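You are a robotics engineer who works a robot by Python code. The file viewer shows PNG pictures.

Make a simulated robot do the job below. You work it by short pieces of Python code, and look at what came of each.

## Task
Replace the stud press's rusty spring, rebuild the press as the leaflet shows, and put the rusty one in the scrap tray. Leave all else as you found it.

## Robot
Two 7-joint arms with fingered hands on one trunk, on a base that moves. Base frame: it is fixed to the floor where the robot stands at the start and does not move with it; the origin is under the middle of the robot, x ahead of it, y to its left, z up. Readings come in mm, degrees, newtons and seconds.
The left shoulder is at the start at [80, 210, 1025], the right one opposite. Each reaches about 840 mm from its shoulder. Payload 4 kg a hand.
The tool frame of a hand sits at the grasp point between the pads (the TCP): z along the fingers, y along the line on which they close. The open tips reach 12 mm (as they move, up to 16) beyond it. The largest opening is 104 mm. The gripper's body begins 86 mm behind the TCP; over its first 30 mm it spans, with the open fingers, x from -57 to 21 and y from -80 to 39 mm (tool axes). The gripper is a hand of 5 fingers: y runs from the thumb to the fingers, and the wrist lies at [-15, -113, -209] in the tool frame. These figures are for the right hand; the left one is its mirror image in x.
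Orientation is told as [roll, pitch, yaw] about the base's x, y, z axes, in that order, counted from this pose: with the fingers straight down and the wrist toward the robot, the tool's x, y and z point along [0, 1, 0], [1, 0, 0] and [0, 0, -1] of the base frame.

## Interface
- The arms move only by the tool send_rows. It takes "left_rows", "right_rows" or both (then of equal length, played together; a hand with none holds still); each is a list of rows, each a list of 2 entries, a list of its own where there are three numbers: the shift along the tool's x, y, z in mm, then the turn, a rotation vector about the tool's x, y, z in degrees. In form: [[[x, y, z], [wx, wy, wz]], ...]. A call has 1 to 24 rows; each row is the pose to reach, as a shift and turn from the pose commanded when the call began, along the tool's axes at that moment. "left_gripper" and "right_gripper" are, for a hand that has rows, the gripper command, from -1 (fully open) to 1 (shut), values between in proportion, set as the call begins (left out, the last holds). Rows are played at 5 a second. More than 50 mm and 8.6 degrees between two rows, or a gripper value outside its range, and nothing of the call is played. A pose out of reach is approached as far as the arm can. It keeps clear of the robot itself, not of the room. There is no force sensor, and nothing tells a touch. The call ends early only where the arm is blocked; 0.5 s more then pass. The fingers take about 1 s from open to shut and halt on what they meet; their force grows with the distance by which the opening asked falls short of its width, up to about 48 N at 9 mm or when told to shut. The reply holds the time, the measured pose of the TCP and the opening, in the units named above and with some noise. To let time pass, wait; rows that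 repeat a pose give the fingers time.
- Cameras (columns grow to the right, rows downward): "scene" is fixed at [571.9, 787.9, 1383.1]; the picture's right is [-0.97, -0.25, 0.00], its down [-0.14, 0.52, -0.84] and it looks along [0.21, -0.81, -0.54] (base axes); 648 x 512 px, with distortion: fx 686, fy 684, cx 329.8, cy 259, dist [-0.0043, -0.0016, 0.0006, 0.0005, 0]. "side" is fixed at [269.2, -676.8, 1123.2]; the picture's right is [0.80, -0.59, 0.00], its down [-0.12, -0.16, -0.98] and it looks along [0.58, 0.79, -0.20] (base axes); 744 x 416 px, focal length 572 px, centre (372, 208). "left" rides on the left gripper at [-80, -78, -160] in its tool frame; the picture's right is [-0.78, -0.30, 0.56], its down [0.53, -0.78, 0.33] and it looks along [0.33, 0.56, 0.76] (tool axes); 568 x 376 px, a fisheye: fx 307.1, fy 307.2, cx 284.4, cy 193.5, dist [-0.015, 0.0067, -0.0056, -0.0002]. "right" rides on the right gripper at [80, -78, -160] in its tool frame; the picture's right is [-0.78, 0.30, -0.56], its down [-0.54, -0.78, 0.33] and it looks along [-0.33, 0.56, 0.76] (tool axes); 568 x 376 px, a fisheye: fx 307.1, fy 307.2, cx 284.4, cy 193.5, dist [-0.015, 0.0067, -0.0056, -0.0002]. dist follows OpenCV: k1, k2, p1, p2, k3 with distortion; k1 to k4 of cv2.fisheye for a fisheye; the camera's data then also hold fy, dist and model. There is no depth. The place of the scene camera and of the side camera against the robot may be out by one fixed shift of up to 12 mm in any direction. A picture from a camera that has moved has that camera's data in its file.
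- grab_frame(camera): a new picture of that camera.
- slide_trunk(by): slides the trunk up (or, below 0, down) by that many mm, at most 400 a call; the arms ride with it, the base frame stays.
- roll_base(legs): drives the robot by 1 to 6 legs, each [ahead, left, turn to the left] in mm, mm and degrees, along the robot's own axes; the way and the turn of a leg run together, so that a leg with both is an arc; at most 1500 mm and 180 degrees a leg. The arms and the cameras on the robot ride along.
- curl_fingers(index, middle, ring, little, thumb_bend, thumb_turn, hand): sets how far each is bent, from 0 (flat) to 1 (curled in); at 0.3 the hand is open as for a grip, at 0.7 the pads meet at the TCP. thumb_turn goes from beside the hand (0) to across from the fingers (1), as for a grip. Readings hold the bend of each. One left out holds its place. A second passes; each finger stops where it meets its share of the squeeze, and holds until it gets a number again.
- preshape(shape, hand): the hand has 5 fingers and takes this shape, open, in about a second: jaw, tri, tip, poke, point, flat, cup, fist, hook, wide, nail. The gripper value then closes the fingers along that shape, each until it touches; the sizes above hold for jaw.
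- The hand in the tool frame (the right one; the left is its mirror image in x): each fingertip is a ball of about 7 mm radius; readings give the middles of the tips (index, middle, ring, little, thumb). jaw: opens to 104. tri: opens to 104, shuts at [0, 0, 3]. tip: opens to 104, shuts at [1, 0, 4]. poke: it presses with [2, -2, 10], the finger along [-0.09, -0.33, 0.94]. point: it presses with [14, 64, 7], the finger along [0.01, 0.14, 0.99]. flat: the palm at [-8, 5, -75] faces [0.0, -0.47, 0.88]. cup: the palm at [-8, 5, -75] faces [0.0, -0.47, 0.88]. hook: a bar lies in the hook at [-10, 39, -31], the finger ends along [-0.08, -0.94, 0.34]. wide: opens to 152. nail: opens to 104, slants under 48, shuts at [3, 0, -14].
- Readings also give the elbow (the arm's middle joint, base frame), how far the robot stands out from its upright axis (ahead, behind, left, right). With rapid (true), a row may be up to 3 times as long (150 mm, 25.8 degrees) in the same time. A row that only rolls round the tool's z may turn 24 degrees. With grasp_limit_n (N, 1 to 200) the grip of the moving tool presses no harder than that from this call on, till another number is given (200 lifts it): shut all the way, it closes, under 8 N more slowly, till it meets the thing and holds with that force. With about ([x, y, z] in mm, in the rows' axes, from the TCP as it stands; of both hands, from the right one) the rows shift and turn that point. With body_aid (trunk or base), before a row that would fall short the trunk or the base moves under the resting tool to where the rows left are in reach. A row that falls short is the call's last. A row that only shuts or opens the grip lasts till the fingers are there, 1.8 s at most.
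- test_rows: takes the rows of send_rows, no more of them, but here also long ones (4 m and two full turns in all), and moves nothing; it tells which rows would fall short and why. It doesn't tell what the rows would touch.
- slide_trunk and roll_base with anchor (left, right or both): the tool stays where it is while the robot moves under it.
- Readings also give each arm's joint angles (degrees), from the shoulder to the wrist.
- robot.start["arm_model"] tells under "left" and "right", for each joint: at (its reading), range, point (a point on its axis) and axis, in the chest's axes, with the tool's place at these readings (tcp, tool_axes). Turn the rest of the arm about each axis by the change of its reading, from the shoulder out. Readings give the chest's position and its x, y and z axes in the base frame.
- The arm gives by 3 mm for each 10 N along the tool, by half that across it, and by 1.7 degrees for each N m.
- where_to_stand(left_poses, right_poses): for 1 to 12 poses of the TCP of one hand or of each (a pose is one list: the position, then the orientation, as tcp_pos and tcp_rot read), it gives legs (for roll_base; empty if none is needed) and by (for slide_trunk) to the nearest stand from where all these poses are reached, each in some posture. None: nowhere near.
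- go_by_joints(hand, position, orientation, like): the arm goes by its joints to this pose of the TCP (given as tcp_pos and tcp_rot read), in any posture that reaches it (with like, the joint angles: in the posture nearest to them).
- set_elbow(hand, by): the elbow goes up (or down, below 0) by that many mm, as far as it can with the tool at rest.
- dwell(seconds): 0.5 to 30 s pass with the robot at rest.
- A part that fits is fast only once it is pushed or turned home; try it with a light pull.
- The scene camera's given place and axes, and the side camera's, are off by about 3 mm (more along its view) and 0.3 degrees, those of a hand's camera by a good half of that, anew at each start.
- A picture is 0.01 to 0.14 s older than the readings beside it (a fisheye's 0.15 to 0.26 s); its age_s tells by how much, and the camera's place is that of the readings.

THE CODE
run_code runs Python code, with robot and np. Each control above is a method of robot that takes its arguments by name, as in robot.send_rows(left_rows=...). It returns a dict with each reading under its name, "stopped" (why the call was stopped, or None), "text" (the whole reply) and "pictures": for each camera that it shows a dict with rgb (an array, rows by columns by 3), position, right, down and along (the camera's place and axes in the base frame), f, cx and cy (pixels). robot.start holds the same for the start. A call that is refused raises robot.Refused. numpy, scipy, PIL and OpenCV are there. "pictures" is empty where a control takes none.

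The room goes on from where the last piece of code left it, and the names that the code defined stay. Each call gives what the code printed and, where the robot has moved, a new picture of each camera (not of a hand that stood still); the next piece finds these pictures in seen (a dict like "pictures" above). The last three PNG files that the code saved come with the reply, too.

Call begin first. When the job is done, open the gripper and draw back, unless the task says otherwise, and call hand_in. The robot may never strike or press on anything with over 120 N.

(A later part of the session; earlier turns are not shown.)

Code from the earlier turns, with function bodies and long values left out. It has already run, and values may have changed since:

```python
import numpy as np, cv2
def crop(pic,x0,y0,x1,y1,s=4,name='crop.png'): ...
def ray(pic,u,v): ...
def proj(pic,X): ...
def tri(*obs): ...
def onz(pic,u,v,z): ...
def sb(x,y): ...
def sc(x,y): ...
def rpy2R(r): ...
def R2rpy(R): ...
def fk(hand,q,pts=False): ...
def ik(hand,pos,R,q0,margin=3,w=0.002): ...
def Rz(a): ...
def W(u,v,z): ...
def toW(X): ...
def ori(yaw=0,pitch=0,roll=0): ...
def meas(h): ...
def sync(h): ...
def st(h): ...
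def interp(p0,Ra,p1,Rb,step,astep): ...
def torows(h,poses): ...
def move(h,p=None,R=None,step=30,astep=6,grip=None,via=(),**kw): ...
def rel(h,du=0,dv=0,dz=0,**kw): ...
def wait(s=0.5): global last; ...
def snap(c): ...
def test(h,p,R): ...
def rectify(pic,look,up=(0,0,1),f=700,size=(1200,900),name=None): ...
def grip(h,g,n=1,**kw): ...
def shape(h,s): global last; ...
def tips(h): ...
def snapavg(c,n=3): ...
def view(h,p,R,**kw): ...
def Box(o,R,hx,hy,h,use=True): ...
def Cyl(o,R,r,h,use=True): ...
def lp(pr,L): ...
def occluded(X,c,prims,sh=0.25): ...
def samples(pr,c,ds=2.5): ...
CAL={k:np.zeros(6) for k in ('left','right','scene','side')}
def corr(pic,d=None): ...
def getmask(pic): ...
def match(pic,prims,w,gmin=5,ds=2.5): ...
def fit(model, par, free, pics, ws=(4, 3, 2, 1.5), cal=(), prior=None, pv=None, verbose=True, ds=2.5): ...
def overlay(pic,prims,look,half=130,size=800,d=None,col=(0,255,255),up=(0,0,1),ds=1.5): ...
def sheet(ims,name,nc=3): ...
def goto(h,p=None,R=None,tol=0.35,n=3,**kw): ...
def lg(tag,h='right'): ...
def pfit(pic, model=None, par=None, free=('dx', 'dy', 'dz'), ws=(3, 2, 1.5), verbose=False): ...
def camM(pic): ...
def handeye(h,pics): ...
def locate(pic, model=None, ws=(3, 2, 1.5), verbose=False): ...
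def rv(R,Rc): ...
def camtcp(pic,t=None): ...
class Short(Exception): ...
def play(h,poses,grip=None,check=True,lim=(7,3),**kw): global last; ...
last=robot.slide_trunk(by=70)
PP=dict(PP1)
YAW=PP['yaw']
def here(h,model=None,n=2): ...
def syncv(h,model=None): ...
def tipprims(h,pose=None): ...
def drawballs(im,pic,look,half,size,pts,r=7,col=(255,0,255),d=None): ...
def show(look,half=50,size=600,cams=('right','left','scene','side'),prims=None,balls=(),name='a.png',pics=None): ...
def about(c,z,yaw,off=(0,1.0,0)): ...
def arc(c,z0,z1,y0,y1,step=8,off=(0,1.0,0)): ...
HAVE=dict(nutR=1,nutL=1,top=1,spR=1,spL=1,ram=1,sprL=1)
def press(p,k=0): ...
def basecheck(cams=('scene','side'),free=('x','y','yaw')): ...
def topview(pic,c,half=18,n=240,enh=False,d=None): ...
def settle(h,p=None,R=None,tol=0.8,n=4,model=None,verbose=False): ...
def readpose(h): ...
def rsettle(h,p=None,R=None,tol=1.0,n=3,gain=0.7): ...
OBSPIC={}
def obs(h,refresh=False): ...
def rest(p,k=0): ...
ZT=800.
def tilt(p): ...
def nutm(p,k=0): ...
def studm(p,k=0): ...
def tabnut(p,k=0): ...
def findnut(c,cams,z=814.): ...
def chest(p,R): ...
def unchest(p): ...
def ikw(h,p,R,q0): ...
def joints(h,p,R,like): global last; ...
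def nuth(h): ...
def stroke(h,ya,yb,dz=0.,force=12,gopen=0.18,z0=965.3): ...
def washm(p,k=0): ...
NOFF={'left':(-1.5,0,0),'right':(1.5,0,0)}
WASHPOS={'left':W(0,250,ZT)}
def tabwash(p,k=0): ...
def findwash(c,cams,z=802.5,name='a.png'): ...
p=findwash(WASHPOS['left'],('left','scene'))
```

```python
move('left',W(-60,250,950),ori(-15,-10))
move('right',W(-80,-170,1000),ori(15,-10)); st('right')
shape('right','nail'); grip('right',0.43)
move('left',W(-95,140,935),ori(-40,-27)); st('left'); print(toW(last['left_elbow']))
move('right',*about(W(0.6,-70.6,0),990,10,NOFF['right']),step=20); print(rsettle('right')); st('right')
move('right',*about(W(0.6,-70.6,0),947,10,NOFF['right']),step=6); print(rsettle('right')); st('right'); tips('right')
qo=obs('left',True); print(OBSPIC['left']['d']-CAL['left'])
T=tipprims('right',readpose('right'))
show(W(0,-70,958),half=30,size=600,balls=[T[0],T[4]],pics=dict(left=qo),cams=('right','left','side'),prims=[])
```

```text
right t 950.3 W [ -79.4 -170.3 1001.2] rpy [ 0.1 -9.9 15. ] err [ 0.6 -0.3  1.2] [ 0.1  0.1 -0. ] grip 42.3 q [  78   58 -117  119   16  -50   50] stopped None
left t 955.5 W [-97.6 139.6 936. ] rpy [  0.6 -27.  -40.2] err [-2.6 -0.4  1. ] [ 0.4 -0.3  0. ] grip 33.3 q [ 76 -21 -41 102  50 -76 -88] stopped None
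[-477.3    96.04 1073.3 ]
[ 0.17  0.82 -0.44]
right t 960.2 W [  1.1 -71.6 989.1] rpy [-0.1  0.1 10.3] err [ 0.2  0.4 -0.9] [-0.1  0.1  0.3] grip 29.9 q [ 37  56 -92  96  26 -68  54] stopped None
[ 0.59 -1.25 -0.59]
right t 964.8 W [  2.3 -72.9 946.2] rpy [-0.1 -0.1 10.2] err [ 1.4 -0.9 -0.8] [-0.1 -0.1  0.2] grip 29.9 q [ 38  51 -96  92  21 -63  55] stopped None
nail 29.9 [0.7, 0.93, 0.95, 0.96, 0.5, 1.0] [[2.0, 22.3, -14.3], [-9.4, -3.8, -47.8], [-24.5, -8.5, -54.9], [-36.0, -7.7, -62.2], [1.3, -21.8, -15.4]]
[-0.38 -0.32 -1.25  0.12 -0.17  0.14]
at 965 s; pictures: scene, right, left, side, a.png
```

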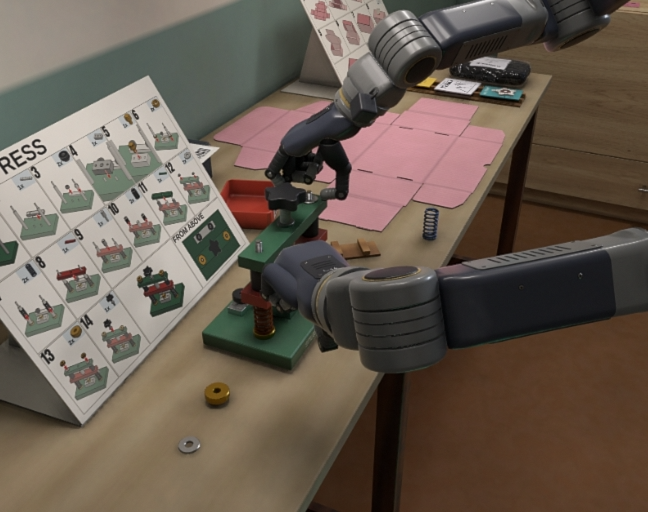

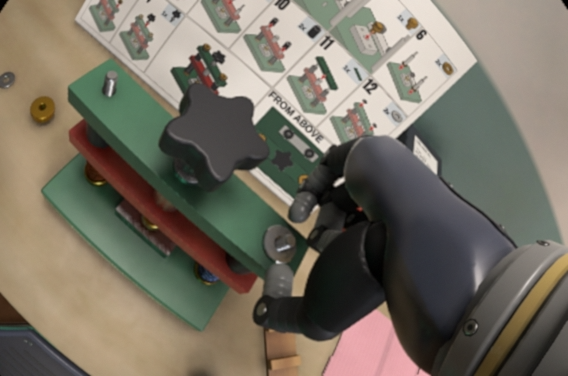

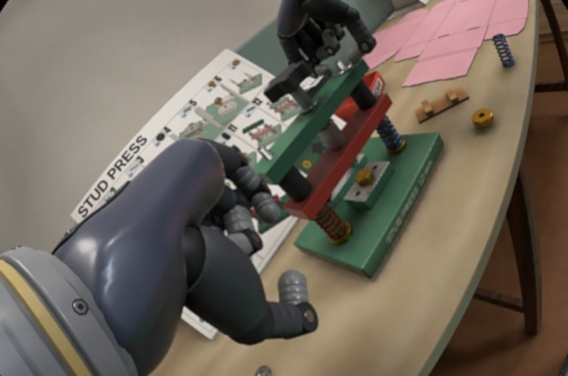

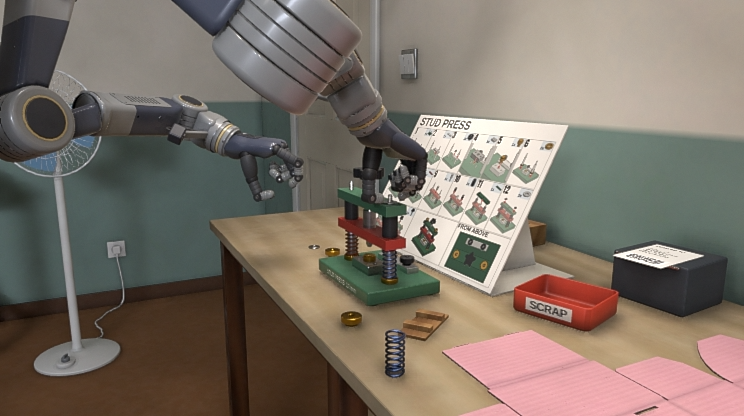

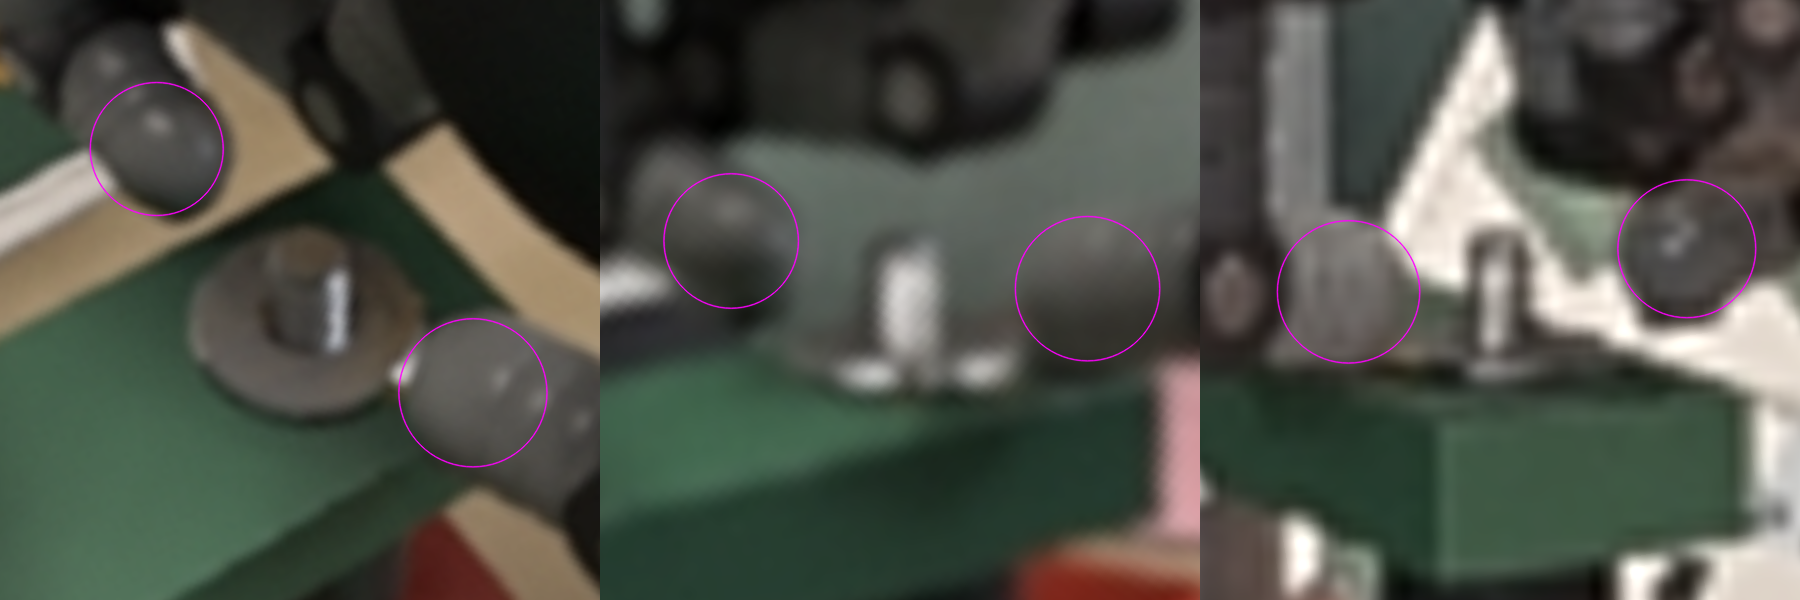

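```python
rel('right',du=-1.0,dv=1.6,dz=-3.0,step=1.5); wait(); st('right'); print(toW(readpose('right')[0]))
grip('right',1,grasp_limit_n=5); wait(); tips('right')
rel('right',dz=6,step=2); wait(); tips('right'); st('right')
show(W(0,-70,958),half=30,size=600,pics=dict(left=obs('left')),cams=('right','left','side'),prims=[])
```

```text
right t 966.1 W [ -0.6 -70.5 944. ] rpy [-0.1 -0.1 10.2] err [-0.5 -0.   0. ] [-0.1 -0.1  0.2] grip 30.0 q [ 38  51 -96  92  21 -63  56] stopped None
[ -0.34 -70.34 944.38]
nail 18.1 [0.72, 0.99, 1.0, 1.0, 0.5, 1.0] [[2.0, 15.9, -12.6], [-8.8, -4.2, -56.4], [-24.7, -7.4, -63.2], [-36.4, -7.0, -68.2], [2.0, -18.7, -14.6]]
nail 17.5 [0.72, 1.0, 1.0, 1.0, 0.5, 1.0] [[2.0, 15.9, -12.6], [-9.6, -2.4, -56.6], [-25.2, -5.4, -63.8], [-37.6, -5.6, -69.3], [2.0, -18.7, -14.6]]
right t 969.2 W [  0.3 -70.  949.1] rpy [-0.1 -0.1 10.2] err [ 0.4  0.4 -0.9] [-0.1 -0.1  0.2] grip 17.5 q [ 38  51 -95  92  21 -63  56] stopped None
at 969 s; pictures: scene, right, side, a.png
```

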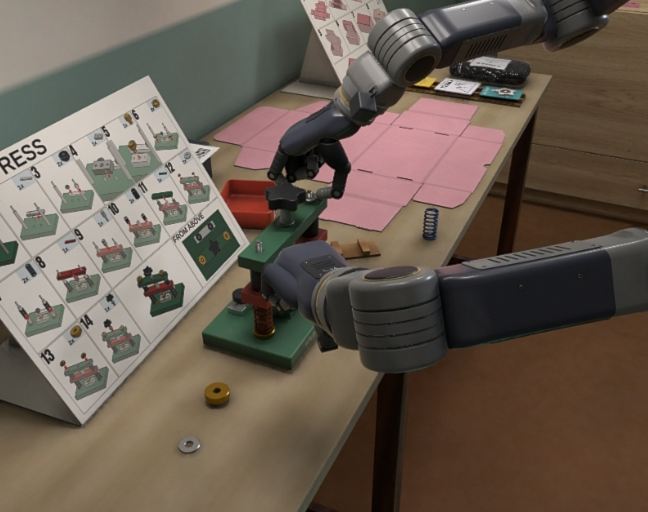

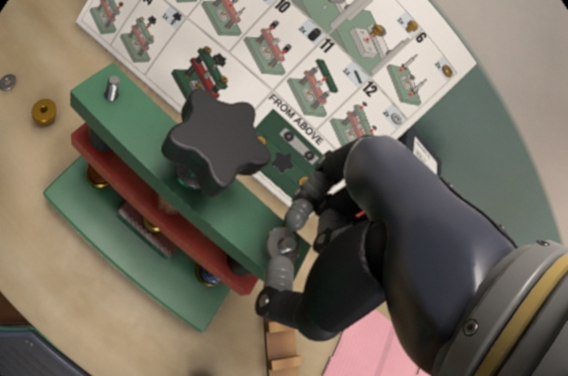

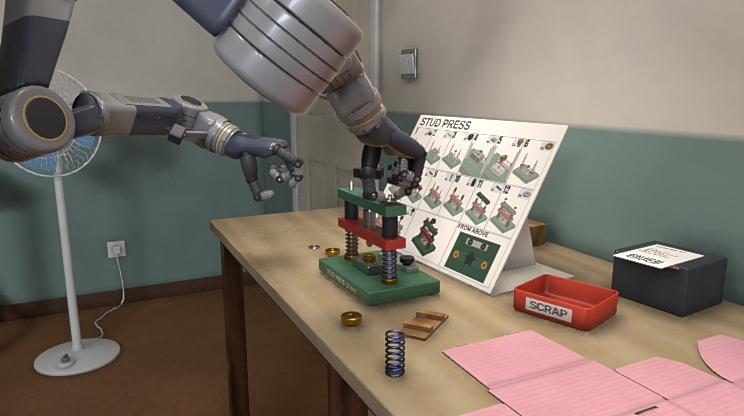

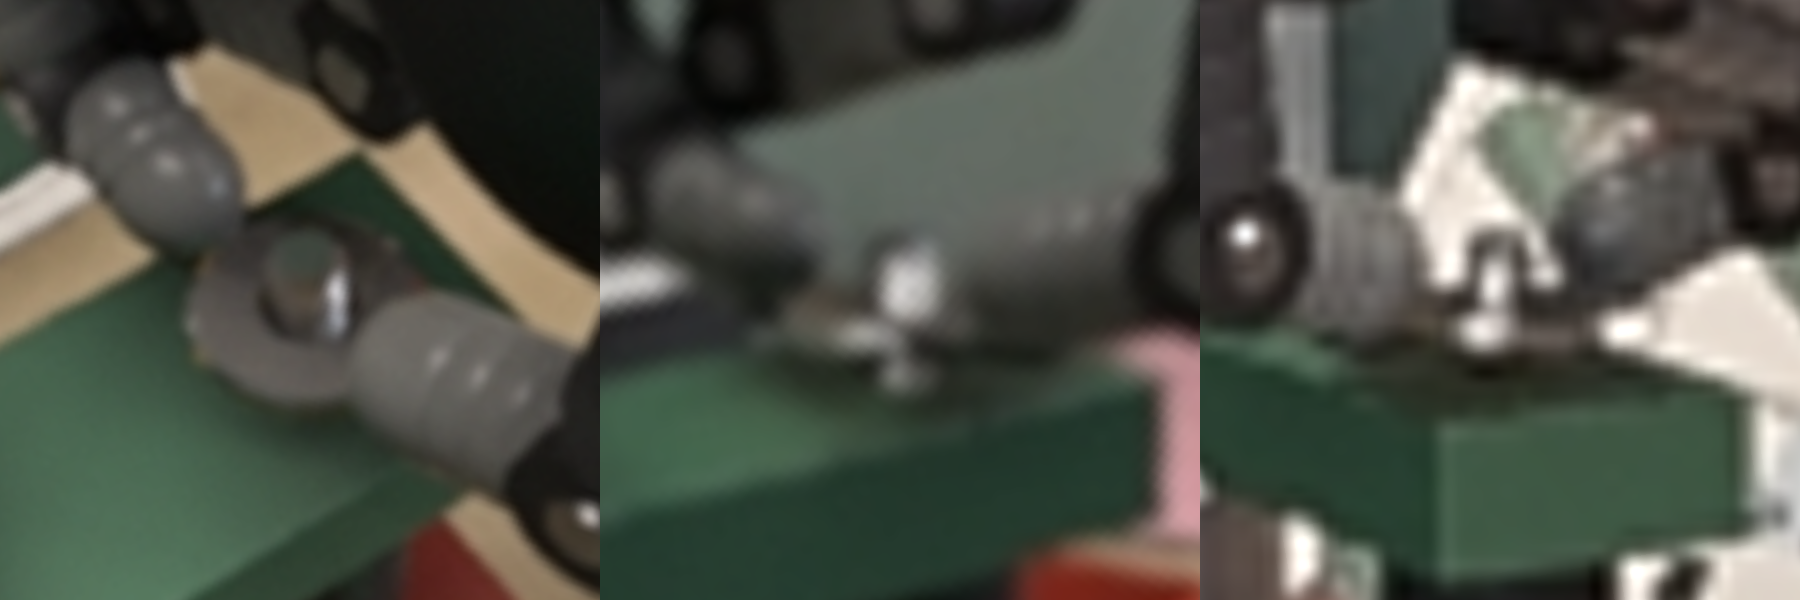

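```python
rel('right',dz=14,step=3); rel('right',dz=10,step=5); wait(); tips('right')
assert last['right_grip_width']>15
WASHPOS['right']=W(-108,-195,ZT)
move('right',*about(WASHPOS['right'],972,10,NOFF['right']),step=15)
move('right',*about(WASHPOS['right'],860,10,NOFF['right']),step=15); st('right'); print(toW(last['right_elbow']))
move('right',*about(WASHPOS['right'],805,10,NOFF['right']),step=10); print(rsettle('right')); tips('right')
move('right',*about(WASHPOS['right'],794.3,10,NOFF['right']),step=2.5); wait(); st('right'); tips('right')
show(W(-108,-195,815),half=90,size=600,cams=('right','left','side'),prims=[],name='b.png')
grip('right',0.36); wait(); rel('right',dz=10,step=4); rel('right',dz=50,step=15); wait()
p=findwash(WASHPOS['right'],('right','side')); WASHPOS['right']=W(p['u'],p['v'],ZT)
```

```text
nail 17.5 [0.72, 1.0, 1.0, 1.0, 0.5, 1.0] [[2.0, 15.9, -12.6], [-9.6, -2.4, -56.6], [-25.2, -5.4, -63.8], [-37.6, -5.6, -69.3], [2.1, -18.2, -13.9]]
right t 977.0 W [-107.7 -195.2  858.5] rpy [ 0.  -0.1 10.2] err [ 0.1  1.3 -1.5] [ 0.  -0.1  0.2] grip 16.8 q [  83   47 -129  100    7  -42   51] stopped None
[-420.45 -434.69 1154.1 ]
[-0.11  0.95 -0.94]
nail 17.6 [0.73, 1.0, 1.0, 1.0, 0.5, 1.0] [[2.3, 16.3, -14.3], [-9.6, -2.4, -56.6], [-25.2, -5.4, -63.8], [-37.6, -5.6, -69.3], [1.3, -18.3, -13.7]]
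right t 983.0 W [-107.4 -194.   793.8] rpy [0.3 0.1 9.9] err [ 0.3  2.4 -0.5] [ 0.3  0.2 -0.1] grip 16.5 q [  83   40 -131   87    1  -34   52] stopped None
nail 16.5 [0.73, 1.0, 1.0, 1.0, 0.5, 1.0] [[3.6, 14.7, -13.3], [-9.6, -2.4, -56.6], [-25.2, -5.4, -63.8], [-37.6, -5.6, -69.3], [1.3, -18.3, -13.7]]
rms [(95, 0.66), (92, 0.23)]
{'u': -109.67, 'v': -192.87, 'z': 802.46}
at 988 s; pictures: scene, right, side, b.png, a.png
```

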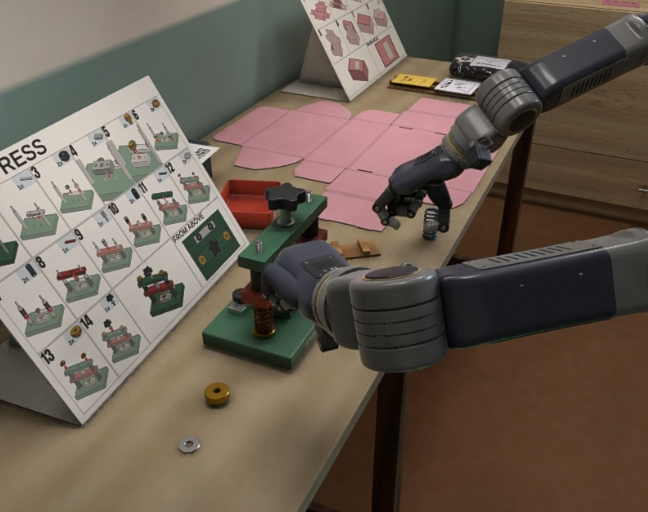

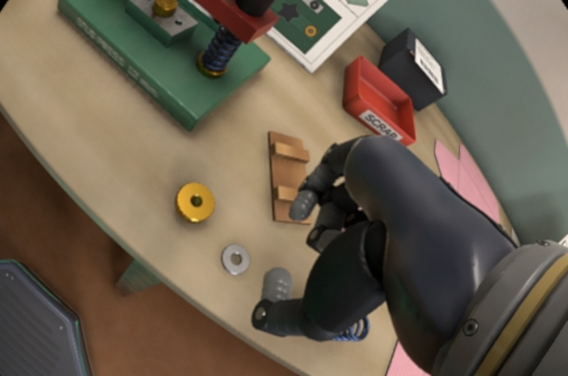

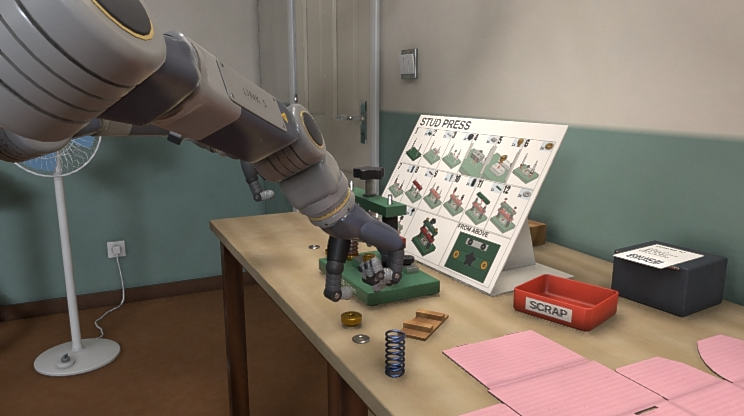

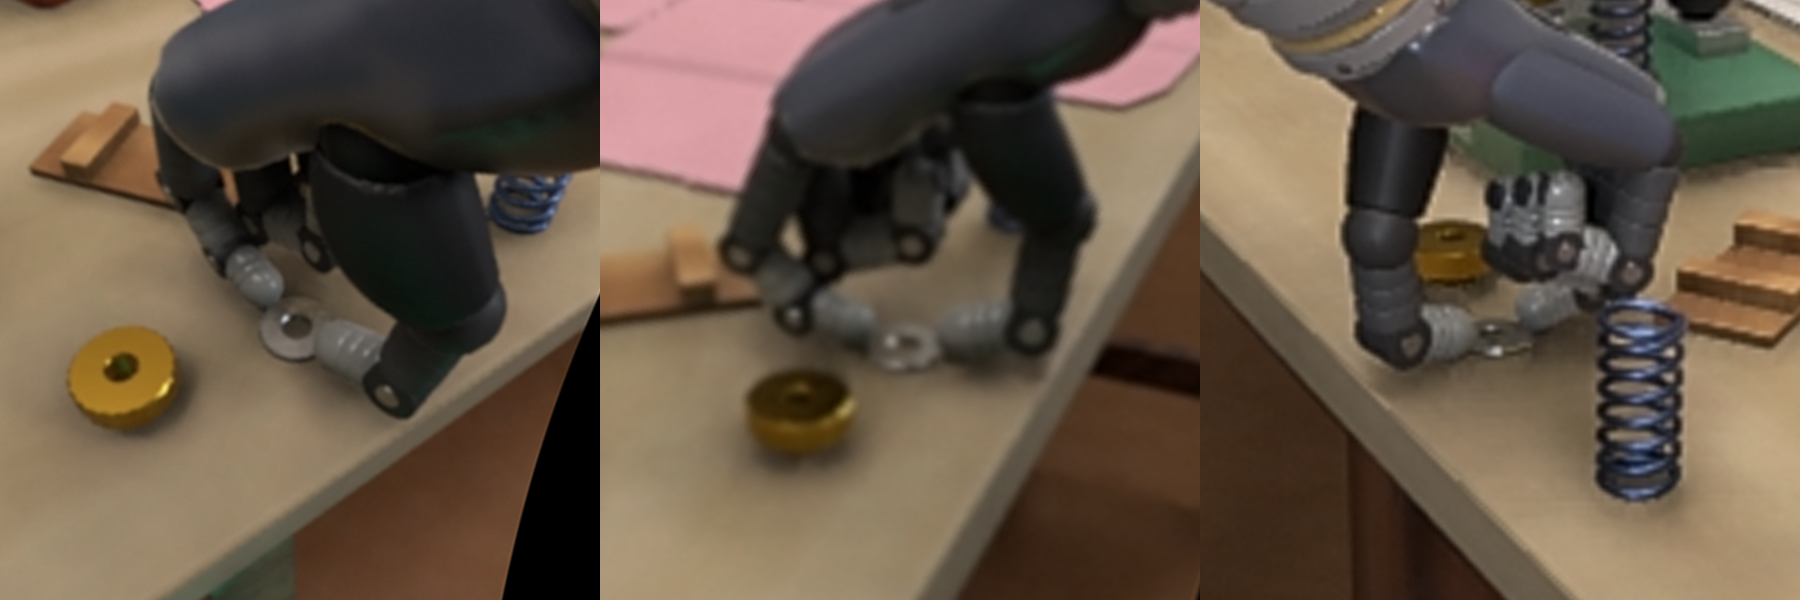

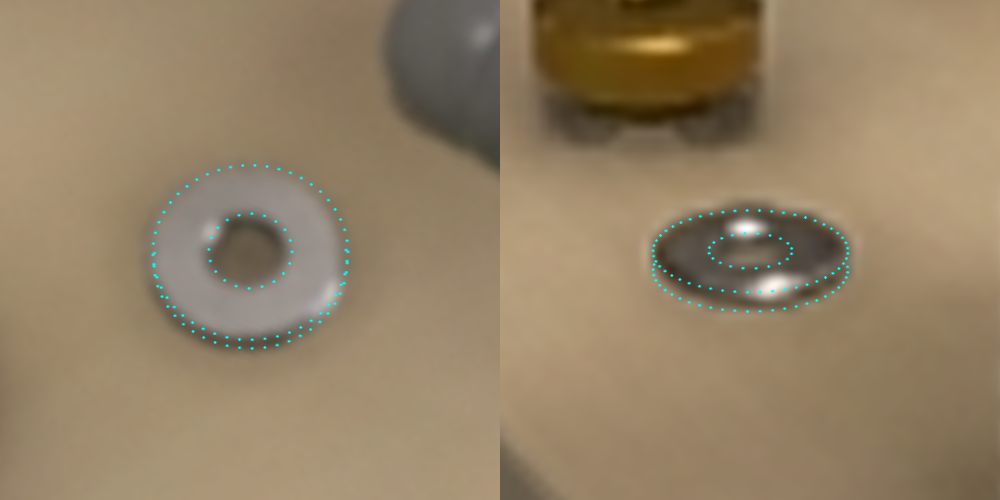

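```python
move('right',W(-100,-170,1050),ori(0),step=30)
shape('right','tri'); grip('right',-0.25)
move('right',W(-10,-40,1045),ori(0)); print(rsettle('right')); st('right'); tips('right')
q=snapavg('right',3); locate(q,verbose=True)
im=topview(q,W(0,0,996),half=35,n=700,d=q['d']).copy()
for r_ in (18,26): cv2.circle(im,(350,350),int(r_*10),(0,255,255),1)
cv2.line(im,(350,0),(350,700),(0,255,255)); cv2.line(im,(0,350),(700,350),(0,255,255))
def knobm(p,k=0):
    R=Rz(YAW)
    out=[Cyl(W(p['rl']*np.cos(a),p['rl']*np.sin(a),p['z0']),R,p['r'],p['z1']-p['z0']) for a in np.radians(p['a']+72*np.arange(5))]
    return out+[Cyl(W(0,0,p['z0']-.3),R,19.5,p['z1']-p['z0']+.6,False)]
KP=dict(rl=18.5,r=7.,a=-3.,z0=980.5,z1=996.)
ql=obs('left')
KP1,_,_=fit(knobm,KP,list(KP),[corr(q,q['d']-CAL['right']),ql,snapavg('side',2),snapavg('scene',2)],ws=(3,2,1.5),ds=1.5,prior=dict(r=1))
sheet([im,overlay(ql,knobm(KP1),W(0,0,970),half=50,size=700)],'a.png')
```

```text
[ 0.4  -0.78 -0.9 ]
right t 995.8 W [  -9.   -41.4 1044.3] rpy [-0.2  0.1 -0. ] err [ 1.  -1.4 -0.7] [-0.2  0.1 -0. ] grip 64.7 q [ 26  56 -81 100  23 -88  65] stopped None
tri 64.7 [0.45, 0.45, 0.95, 0.96, 0.45, 0.99] [[9.0, 39.8, 4.5], [-8.3, 39.0, 4.2], [-24.4, -7.2, -54.4], [-37.0, -7.8, -62.4], [0.0, -40.5, 3.5]]
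rms [(393, 0.3)]
{}
[[ 0.91  0.06 -0.38 -0.05  0.08  0.05]]
rms [(145, 0.44), (127, 0.41), (138, 0.38), (151, 0.2)]
{'rl': 20.03, 'r': 6.22, 'a': 0.3, 'z0': 981.89, 'z1': 995.97}
at 996 s; pictures: scene, right, side, a.png
```

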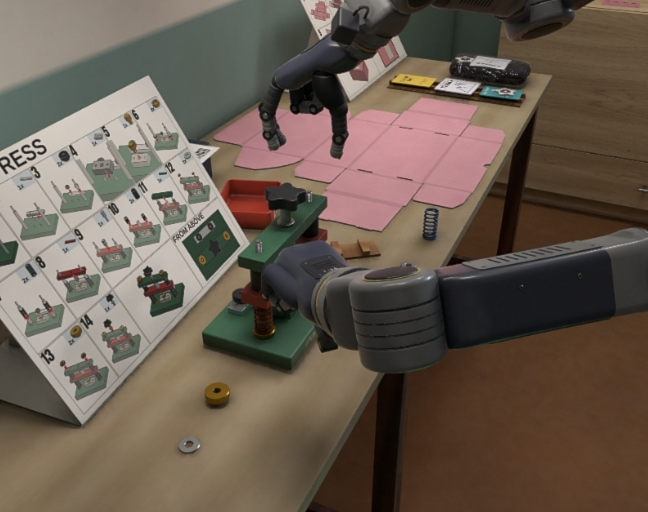

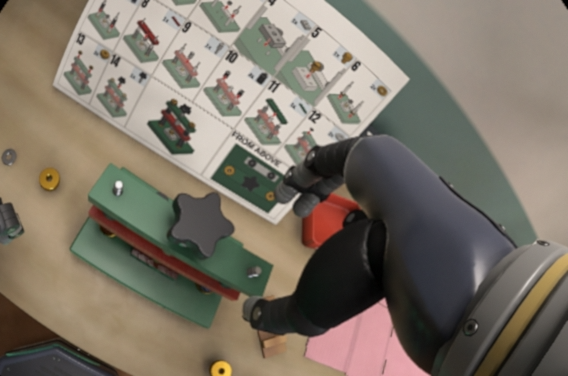

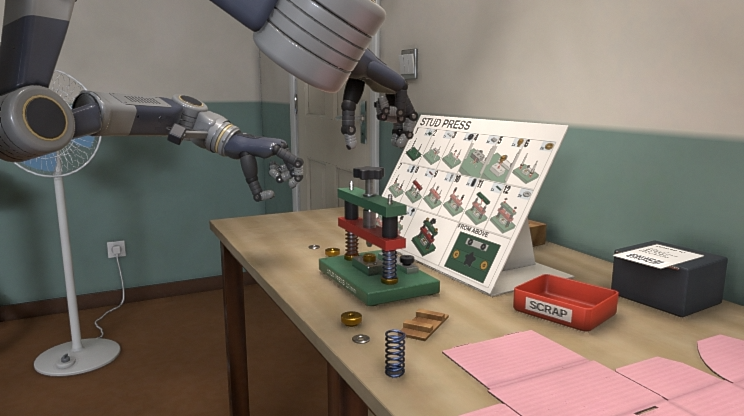

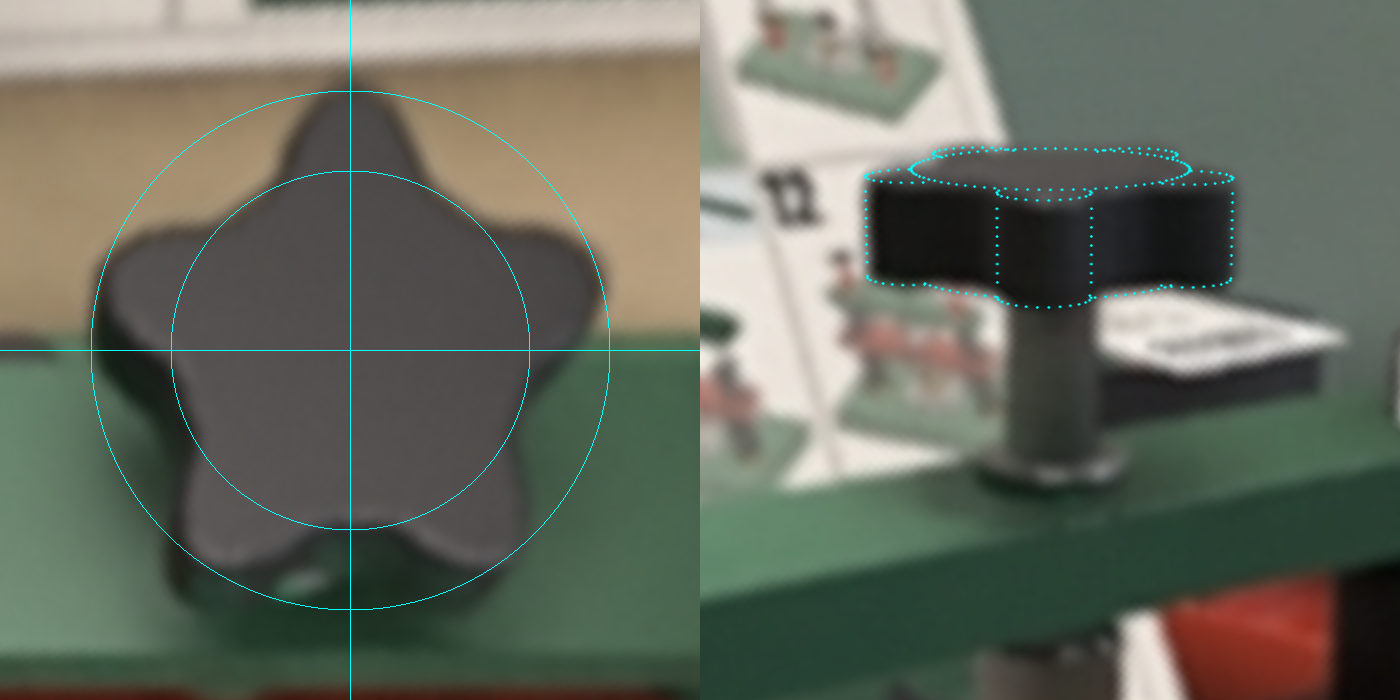

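```python
KP=KP1
move('right',W(1,0,1015),ori(0),step=15); print(rsettle('right'))
move('right',W(1,0,992),step=6); print(rsettle('right',tol=0.7,n=4)); st('right')
grip('right',1,grasp_limit_n=22); wait(); tips('right'); st('right')
rel('right',dz=4,step=1.5); wait(); st('right'); tips('right')
show(W(0,0,955),half=110,size=800,pics=dict(left=obs('left')),cams=('right','left','scene','side'))
```

```text
[-1.02  0.12  0.15]
[ 1.25 -0.58 -0.06]
right t 1004.3 W [  2.1  -1.1 991.7] rpy [ 0.  -0.1  0.1] err [ 1.1 -1.1 -0.3] [ 0.  -0.1  0.1] grip 64.7 q [ 18  53 -83  89  18 -81  69] stopped None
tri 38.0 [0.55, 0.56, 1.0, 1.0, 0.55, 1.0] [[8.6, 27.5, 3.9], [-8.3, 25.0, 3.3], [-24.6, -6.9, -63.5], [-37.2, -7.4, -67.5], [0.2, -28.9, 2.7]]
right t 1006.7 W [  1.8  -1.2 991.3] rpy [0.  0.  0.1] err [ 0.8 -1.2 -0.7] [-0.  -0.   0.1] grip 38.0 q [ 18  53 -83  89  18 -81  69] stopped None
right t 1008.3 W [  1.6  -1.9 991.8] rpy [ 0.1  0.2 -0. ] err [ 0.6 -1.9 -4.2] [ 0.1  0.2 -0. ] grip 37.2 q [ 18  53 -83  89  18 -81  69] stopped None
tri 37.2 [0.55, 0.56, 1.0, 1.0, 0.55, 1.0] [[8.6, 27.5, 3.9], [-9.4, 24.8, 3.6], [-24.6, -3.9, -65.1], [-37.2, -6.1, -70.2], [0.2, -28.9, 2.7]]
at 1008 s; pictures: scene, right, side, a.png
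```

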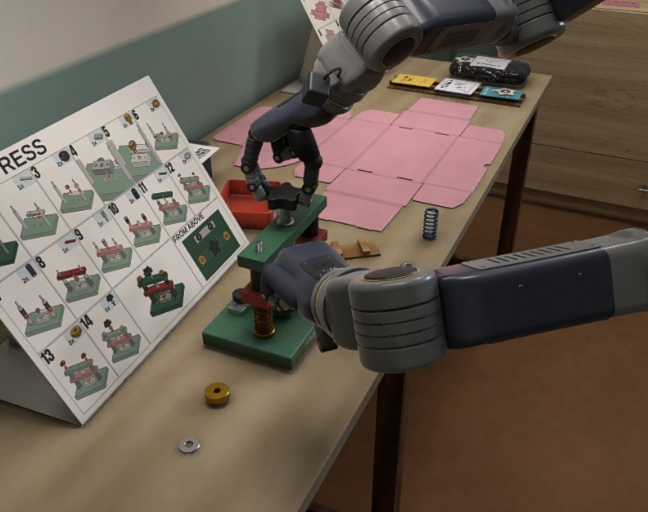

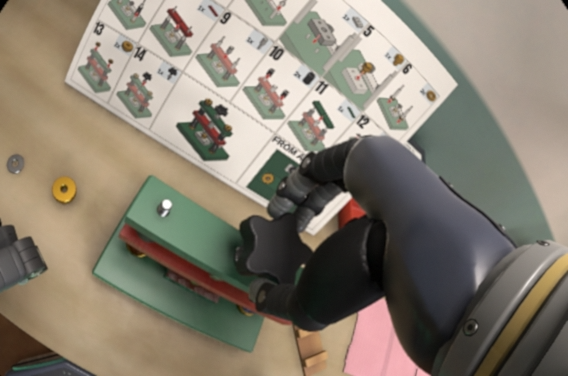

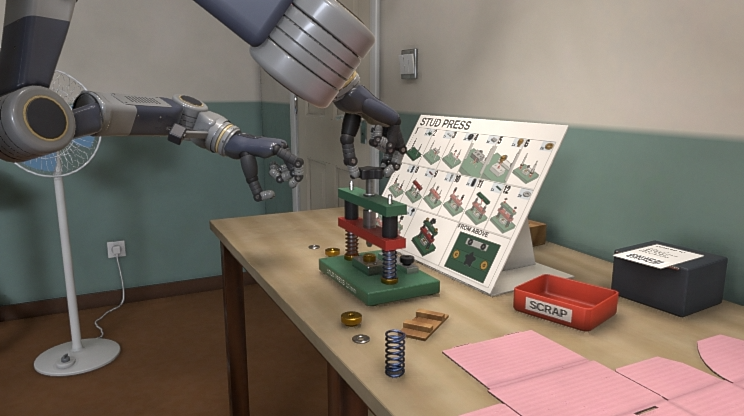

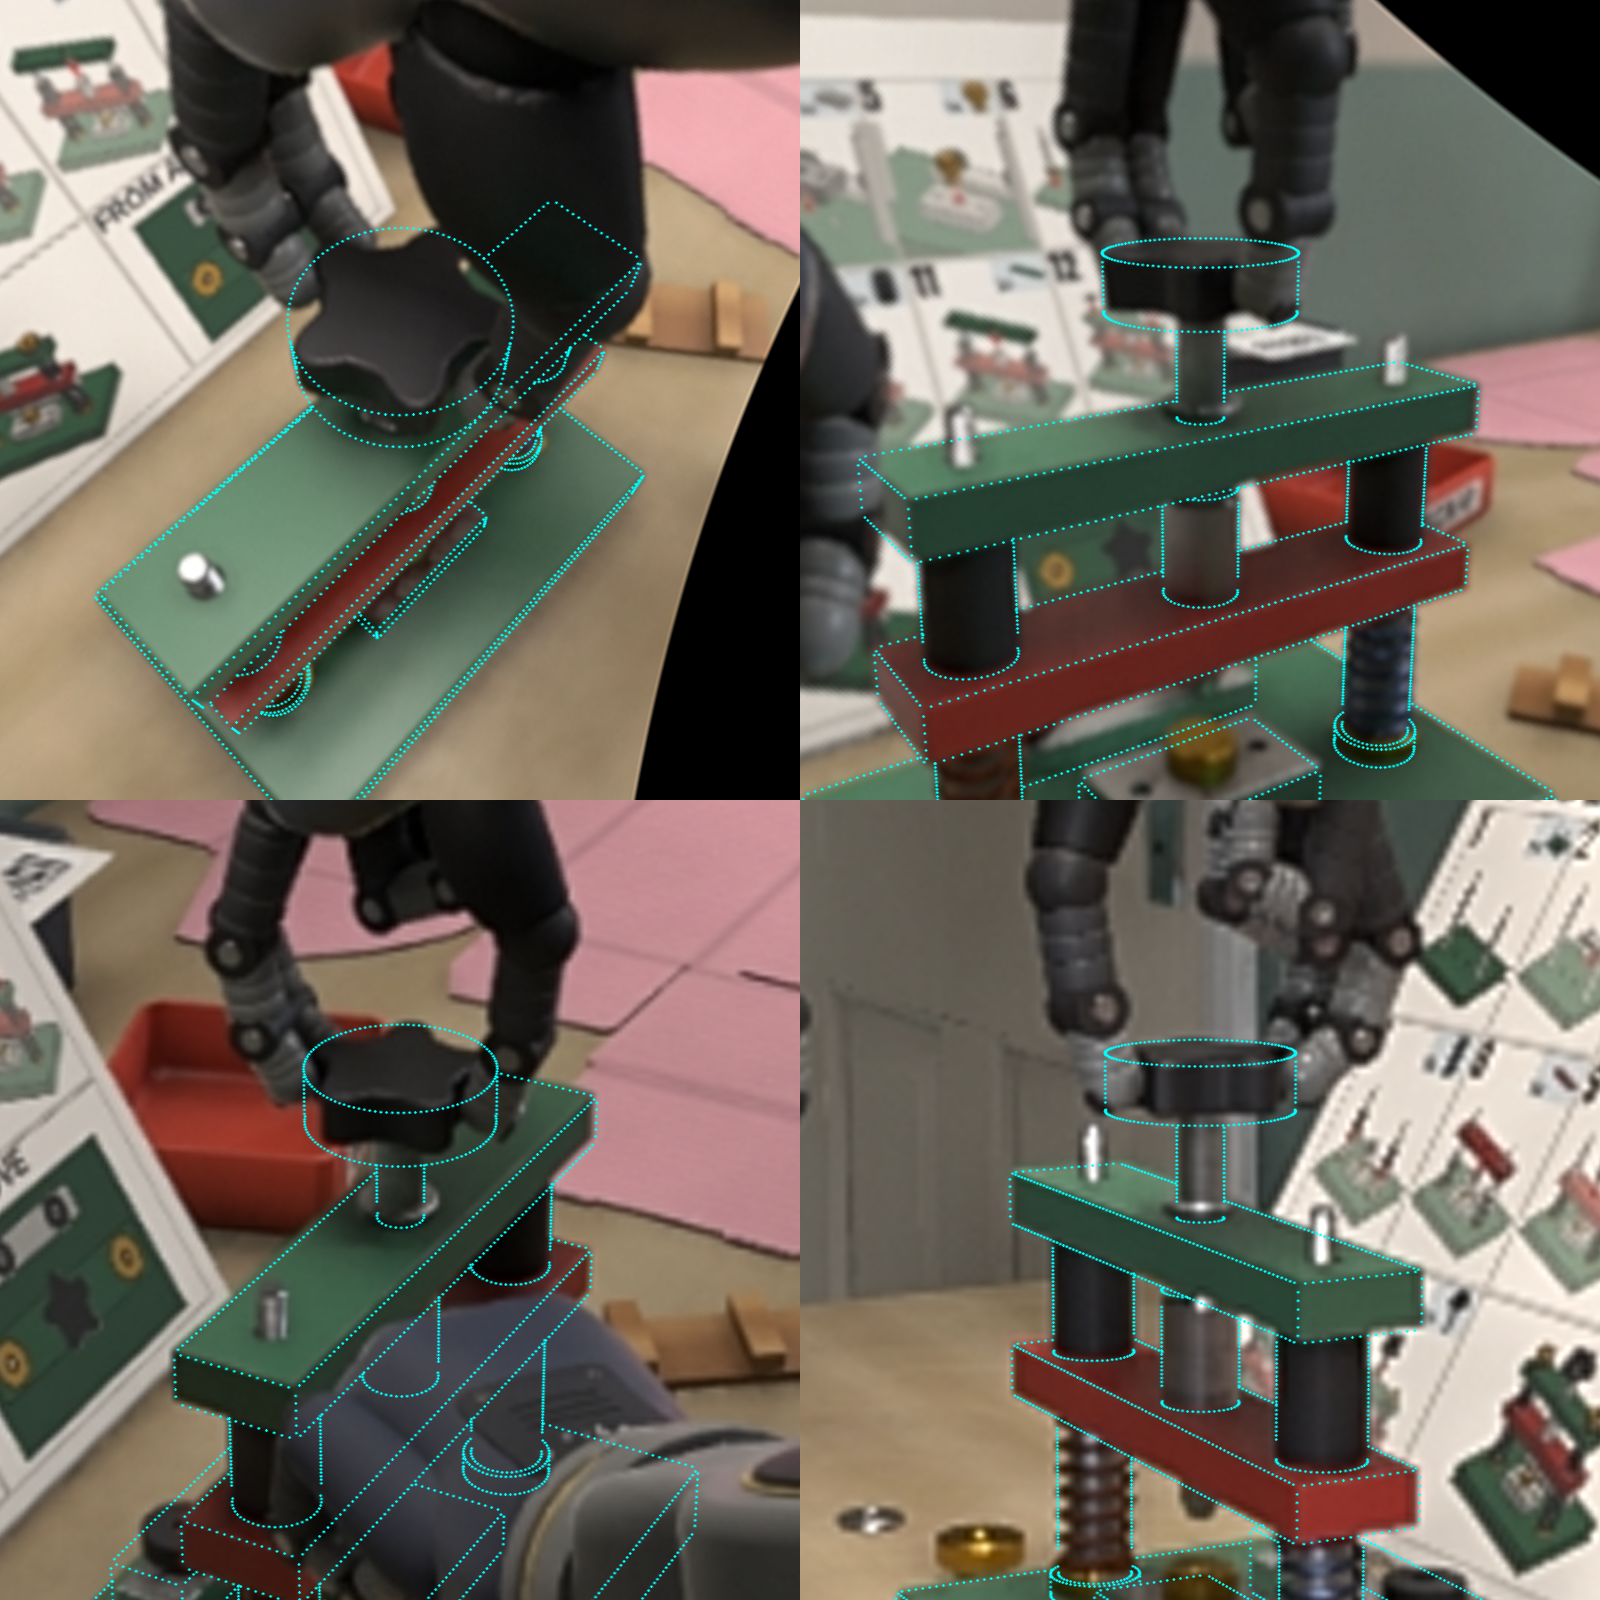

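```python
def platem(p,k=0,knob=True):
    R=tilt(p); c=W(p['u'],p['v'],p['z'])   # centre of the top face
    out=[Box(c-R[:,2]*PP['tt'],R,PP['pw'],PP['pl'],PP['tt'])]
    if knob: out+=[Cyl(c,R,6.5,31,False),Cyl(c+R[:,2]*31,R,26,15,False)]
    return out
def rest_of_press(**off):
    old=dict(HAVE); HAVE.update(off); m=press(PP); HAVE.update(old); return [(a,o,R,s,False) for a,o,R,s,u in m]
TP=dict(u=0.,v=0.,z=PP['zt'],ru=0.,rv=0.,rz=0.)
def fitplate(TP,pics,extra=(),ws=(3,2,1.5)):
    p,_,_=fit(lambda p,k:platem(p)+list(extra),TP,list(TP),pics,ws=ws,verbose=False,ds=3)
    print('plate',{k:round(float(v),2) for k,v in p.items()}); return p
ex=rest_of_press(top=0)
TP=fitplate(TP,[obs('left'),snapavg('side',2)],ex)
for i in range(2):
    rel('right',dz=1.5); wait(); st('right'); TP=fitplate(TP,[obs('left'),snapavg('side',2)],ex)
tips('right')
```

```text
plate {'u': 0.58, 'v': 0.08, 'z': 950.52, 'ru': -0.23, 'rv': -0.37, 'rz': -0.2}
right t 1009.3 W [  1.7  -0.1 993.7] rpy [ 0.1  0.2 -0. ] err [ 0.7 -0.1 -3.8] [ 0.1  0.2 -0. ] grip 37.2 q [ 18  53 -83  89  18 -81  69] stopped None
plate {'u': 0.56, 'v': 0.43, 'z': 952.21, 'ru': -0.09, 'rv': -0.44, 'rz': -0.16}
right t 1010.4 W [  0.3  -0.  995.3] rpy [0.1 0.2 0.1] err [-0.7 -0.  -3.7] [0.1 0.2 0.1] grip 37.2 q [ 18  53 -83  89  18 -81  69] stopped None
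plate {'u': 0.17, 'v': 0.35, 'z': 952.89, 'ru': -0.55, 'rv': -0.58, 'rz': -0.56}
tri 37.2 [0.55, 0.56, 1.0, 1.0, 0.55, 1.0] [[8.6, 27.5, 3.9], [-9.4, 24.8, 3.6], [-24.6, -3.9, -65.1], [-37.2, -6.1, -70.2], [0.2, -28.9, 2.7]]
at 1011 s; pictures: scene, side
```

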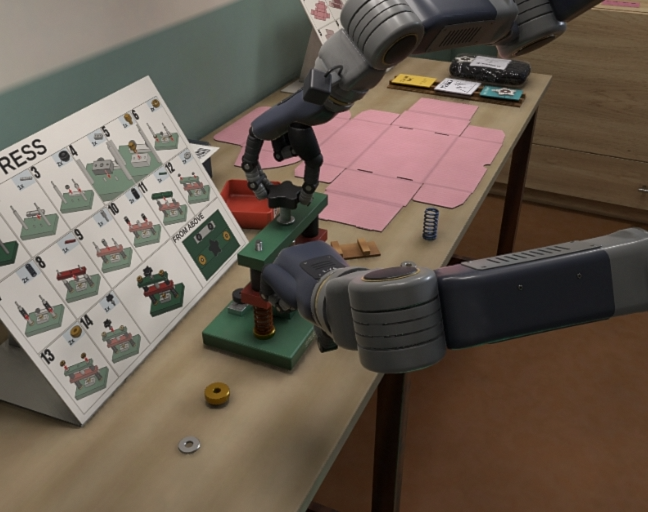

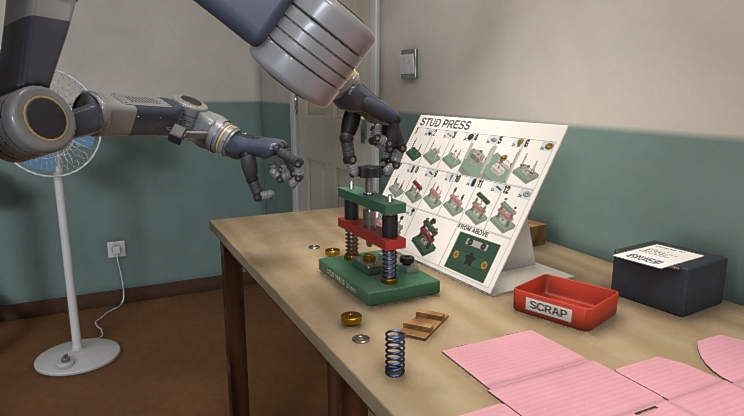

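```python
grip('right',1,grasp_limit_n=30); wait(); tips('right')
for i in range(5):
    rel('right',dz=7,step=2.5); wait(); st('right'); TP['z']+=7; TP=fitplate(TP,[obs('left'),snapavg('side',2)],ex)
HAVE['top']=0; tips('right')
show(W(0,0,965),half=110,size=800,pics=dict(left=obs('left')),prims=platem(TP))
```

```text
tri 34.5 [0.55, 0.56, 1.0, 1.0, 0.55, 1.0] [[8.6, 27.5, 3.9], [-9.8, 24.3, 4.4], [-24.6, -3.9, -65.1], [-37.2, -6.1, -70.2], [0.0, -27.9, 2.6]]
right t 1013.2 W [   1.4    0.4 1005.8] rpy [0.  0.2 0.1] err [ 0.4  0.4 -0.2] [-0.   0.2  0.1] grip 34.1 q [ 17  55 -82  90  20 -83  69] stopped None
plate {'u': -0.16, 'v': -0.43, 'z': 963.16, 'ru': -0.2, 'rv': -0.19, 'rz': -0.47}
right t 1014.9 W [   1.7    0.3 1012.9] rpy [0.  0.2 0.1] err [ 0.7  0.3 -0.1] [-0.   0.2  0.1] grip 33.8 q [ 17  55 -82  91  20 -84  69] stopped None
plate {'u': -0.08, 'v': -0.28, 'z': 970.24, 'ru': -0.17, 'rv': -0.21, 'rz': -0.24}
right t 1016.4 W [   0.8   -0.2 1018.9] rpy [0.  0.2 0.1] err [-0.2 -0.2 -1.1] [-0.   0.2  0.1] grip 33.8 q [ 17  56 -81  91  21 -84  68] stopped None
plate {'u': -0.33, 'v': 0.63, 'z': 976.24, 'ru': -0.01, 'rv': -0.2, 'rz': -0.11}
right t 1018.0 W [   1.1    0.9 1025.6] rpy [0.  0.2 0.1] err [ 0.1  0.9 -1.4] [-0.   0.2  0.1] grip 33.2 q [ 17  56 -80  92  22 -86  68] stopped None
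plate {'u': -0.4, 'v': 0.15, 'z': 983.99, 'ru': -0.05, 'rv': -0.0, 'rz': 2.18}
right t 1019.5 W [   0.7   -0.  1033.3] rpy [0.  0.2 0.1] err [-0.3 -0.  -0.7] [-0.   0.2  0.1] grip 33.3 q [ 17  57 -79  92  22 -86  68] stopped None
plate {'u': -0.52, 'v': -0.64, 'z': 990.57, 'ru': 0.07, 'rv': -0.13, 'rz': 0.8}
tri 33.3 [0.55, 0.56, 1.0, 1.0, 0.55, 1.0] [[9.3, 25.2, 4.0], [-7.5, 25.3, 3.8], [-24.6, -3.9, -65.1], [-37.2, -6.1, -70.2], [-1.1, -27.9, 1.7]]
at 1020 s; pictures: scene, right, side, a.png
```

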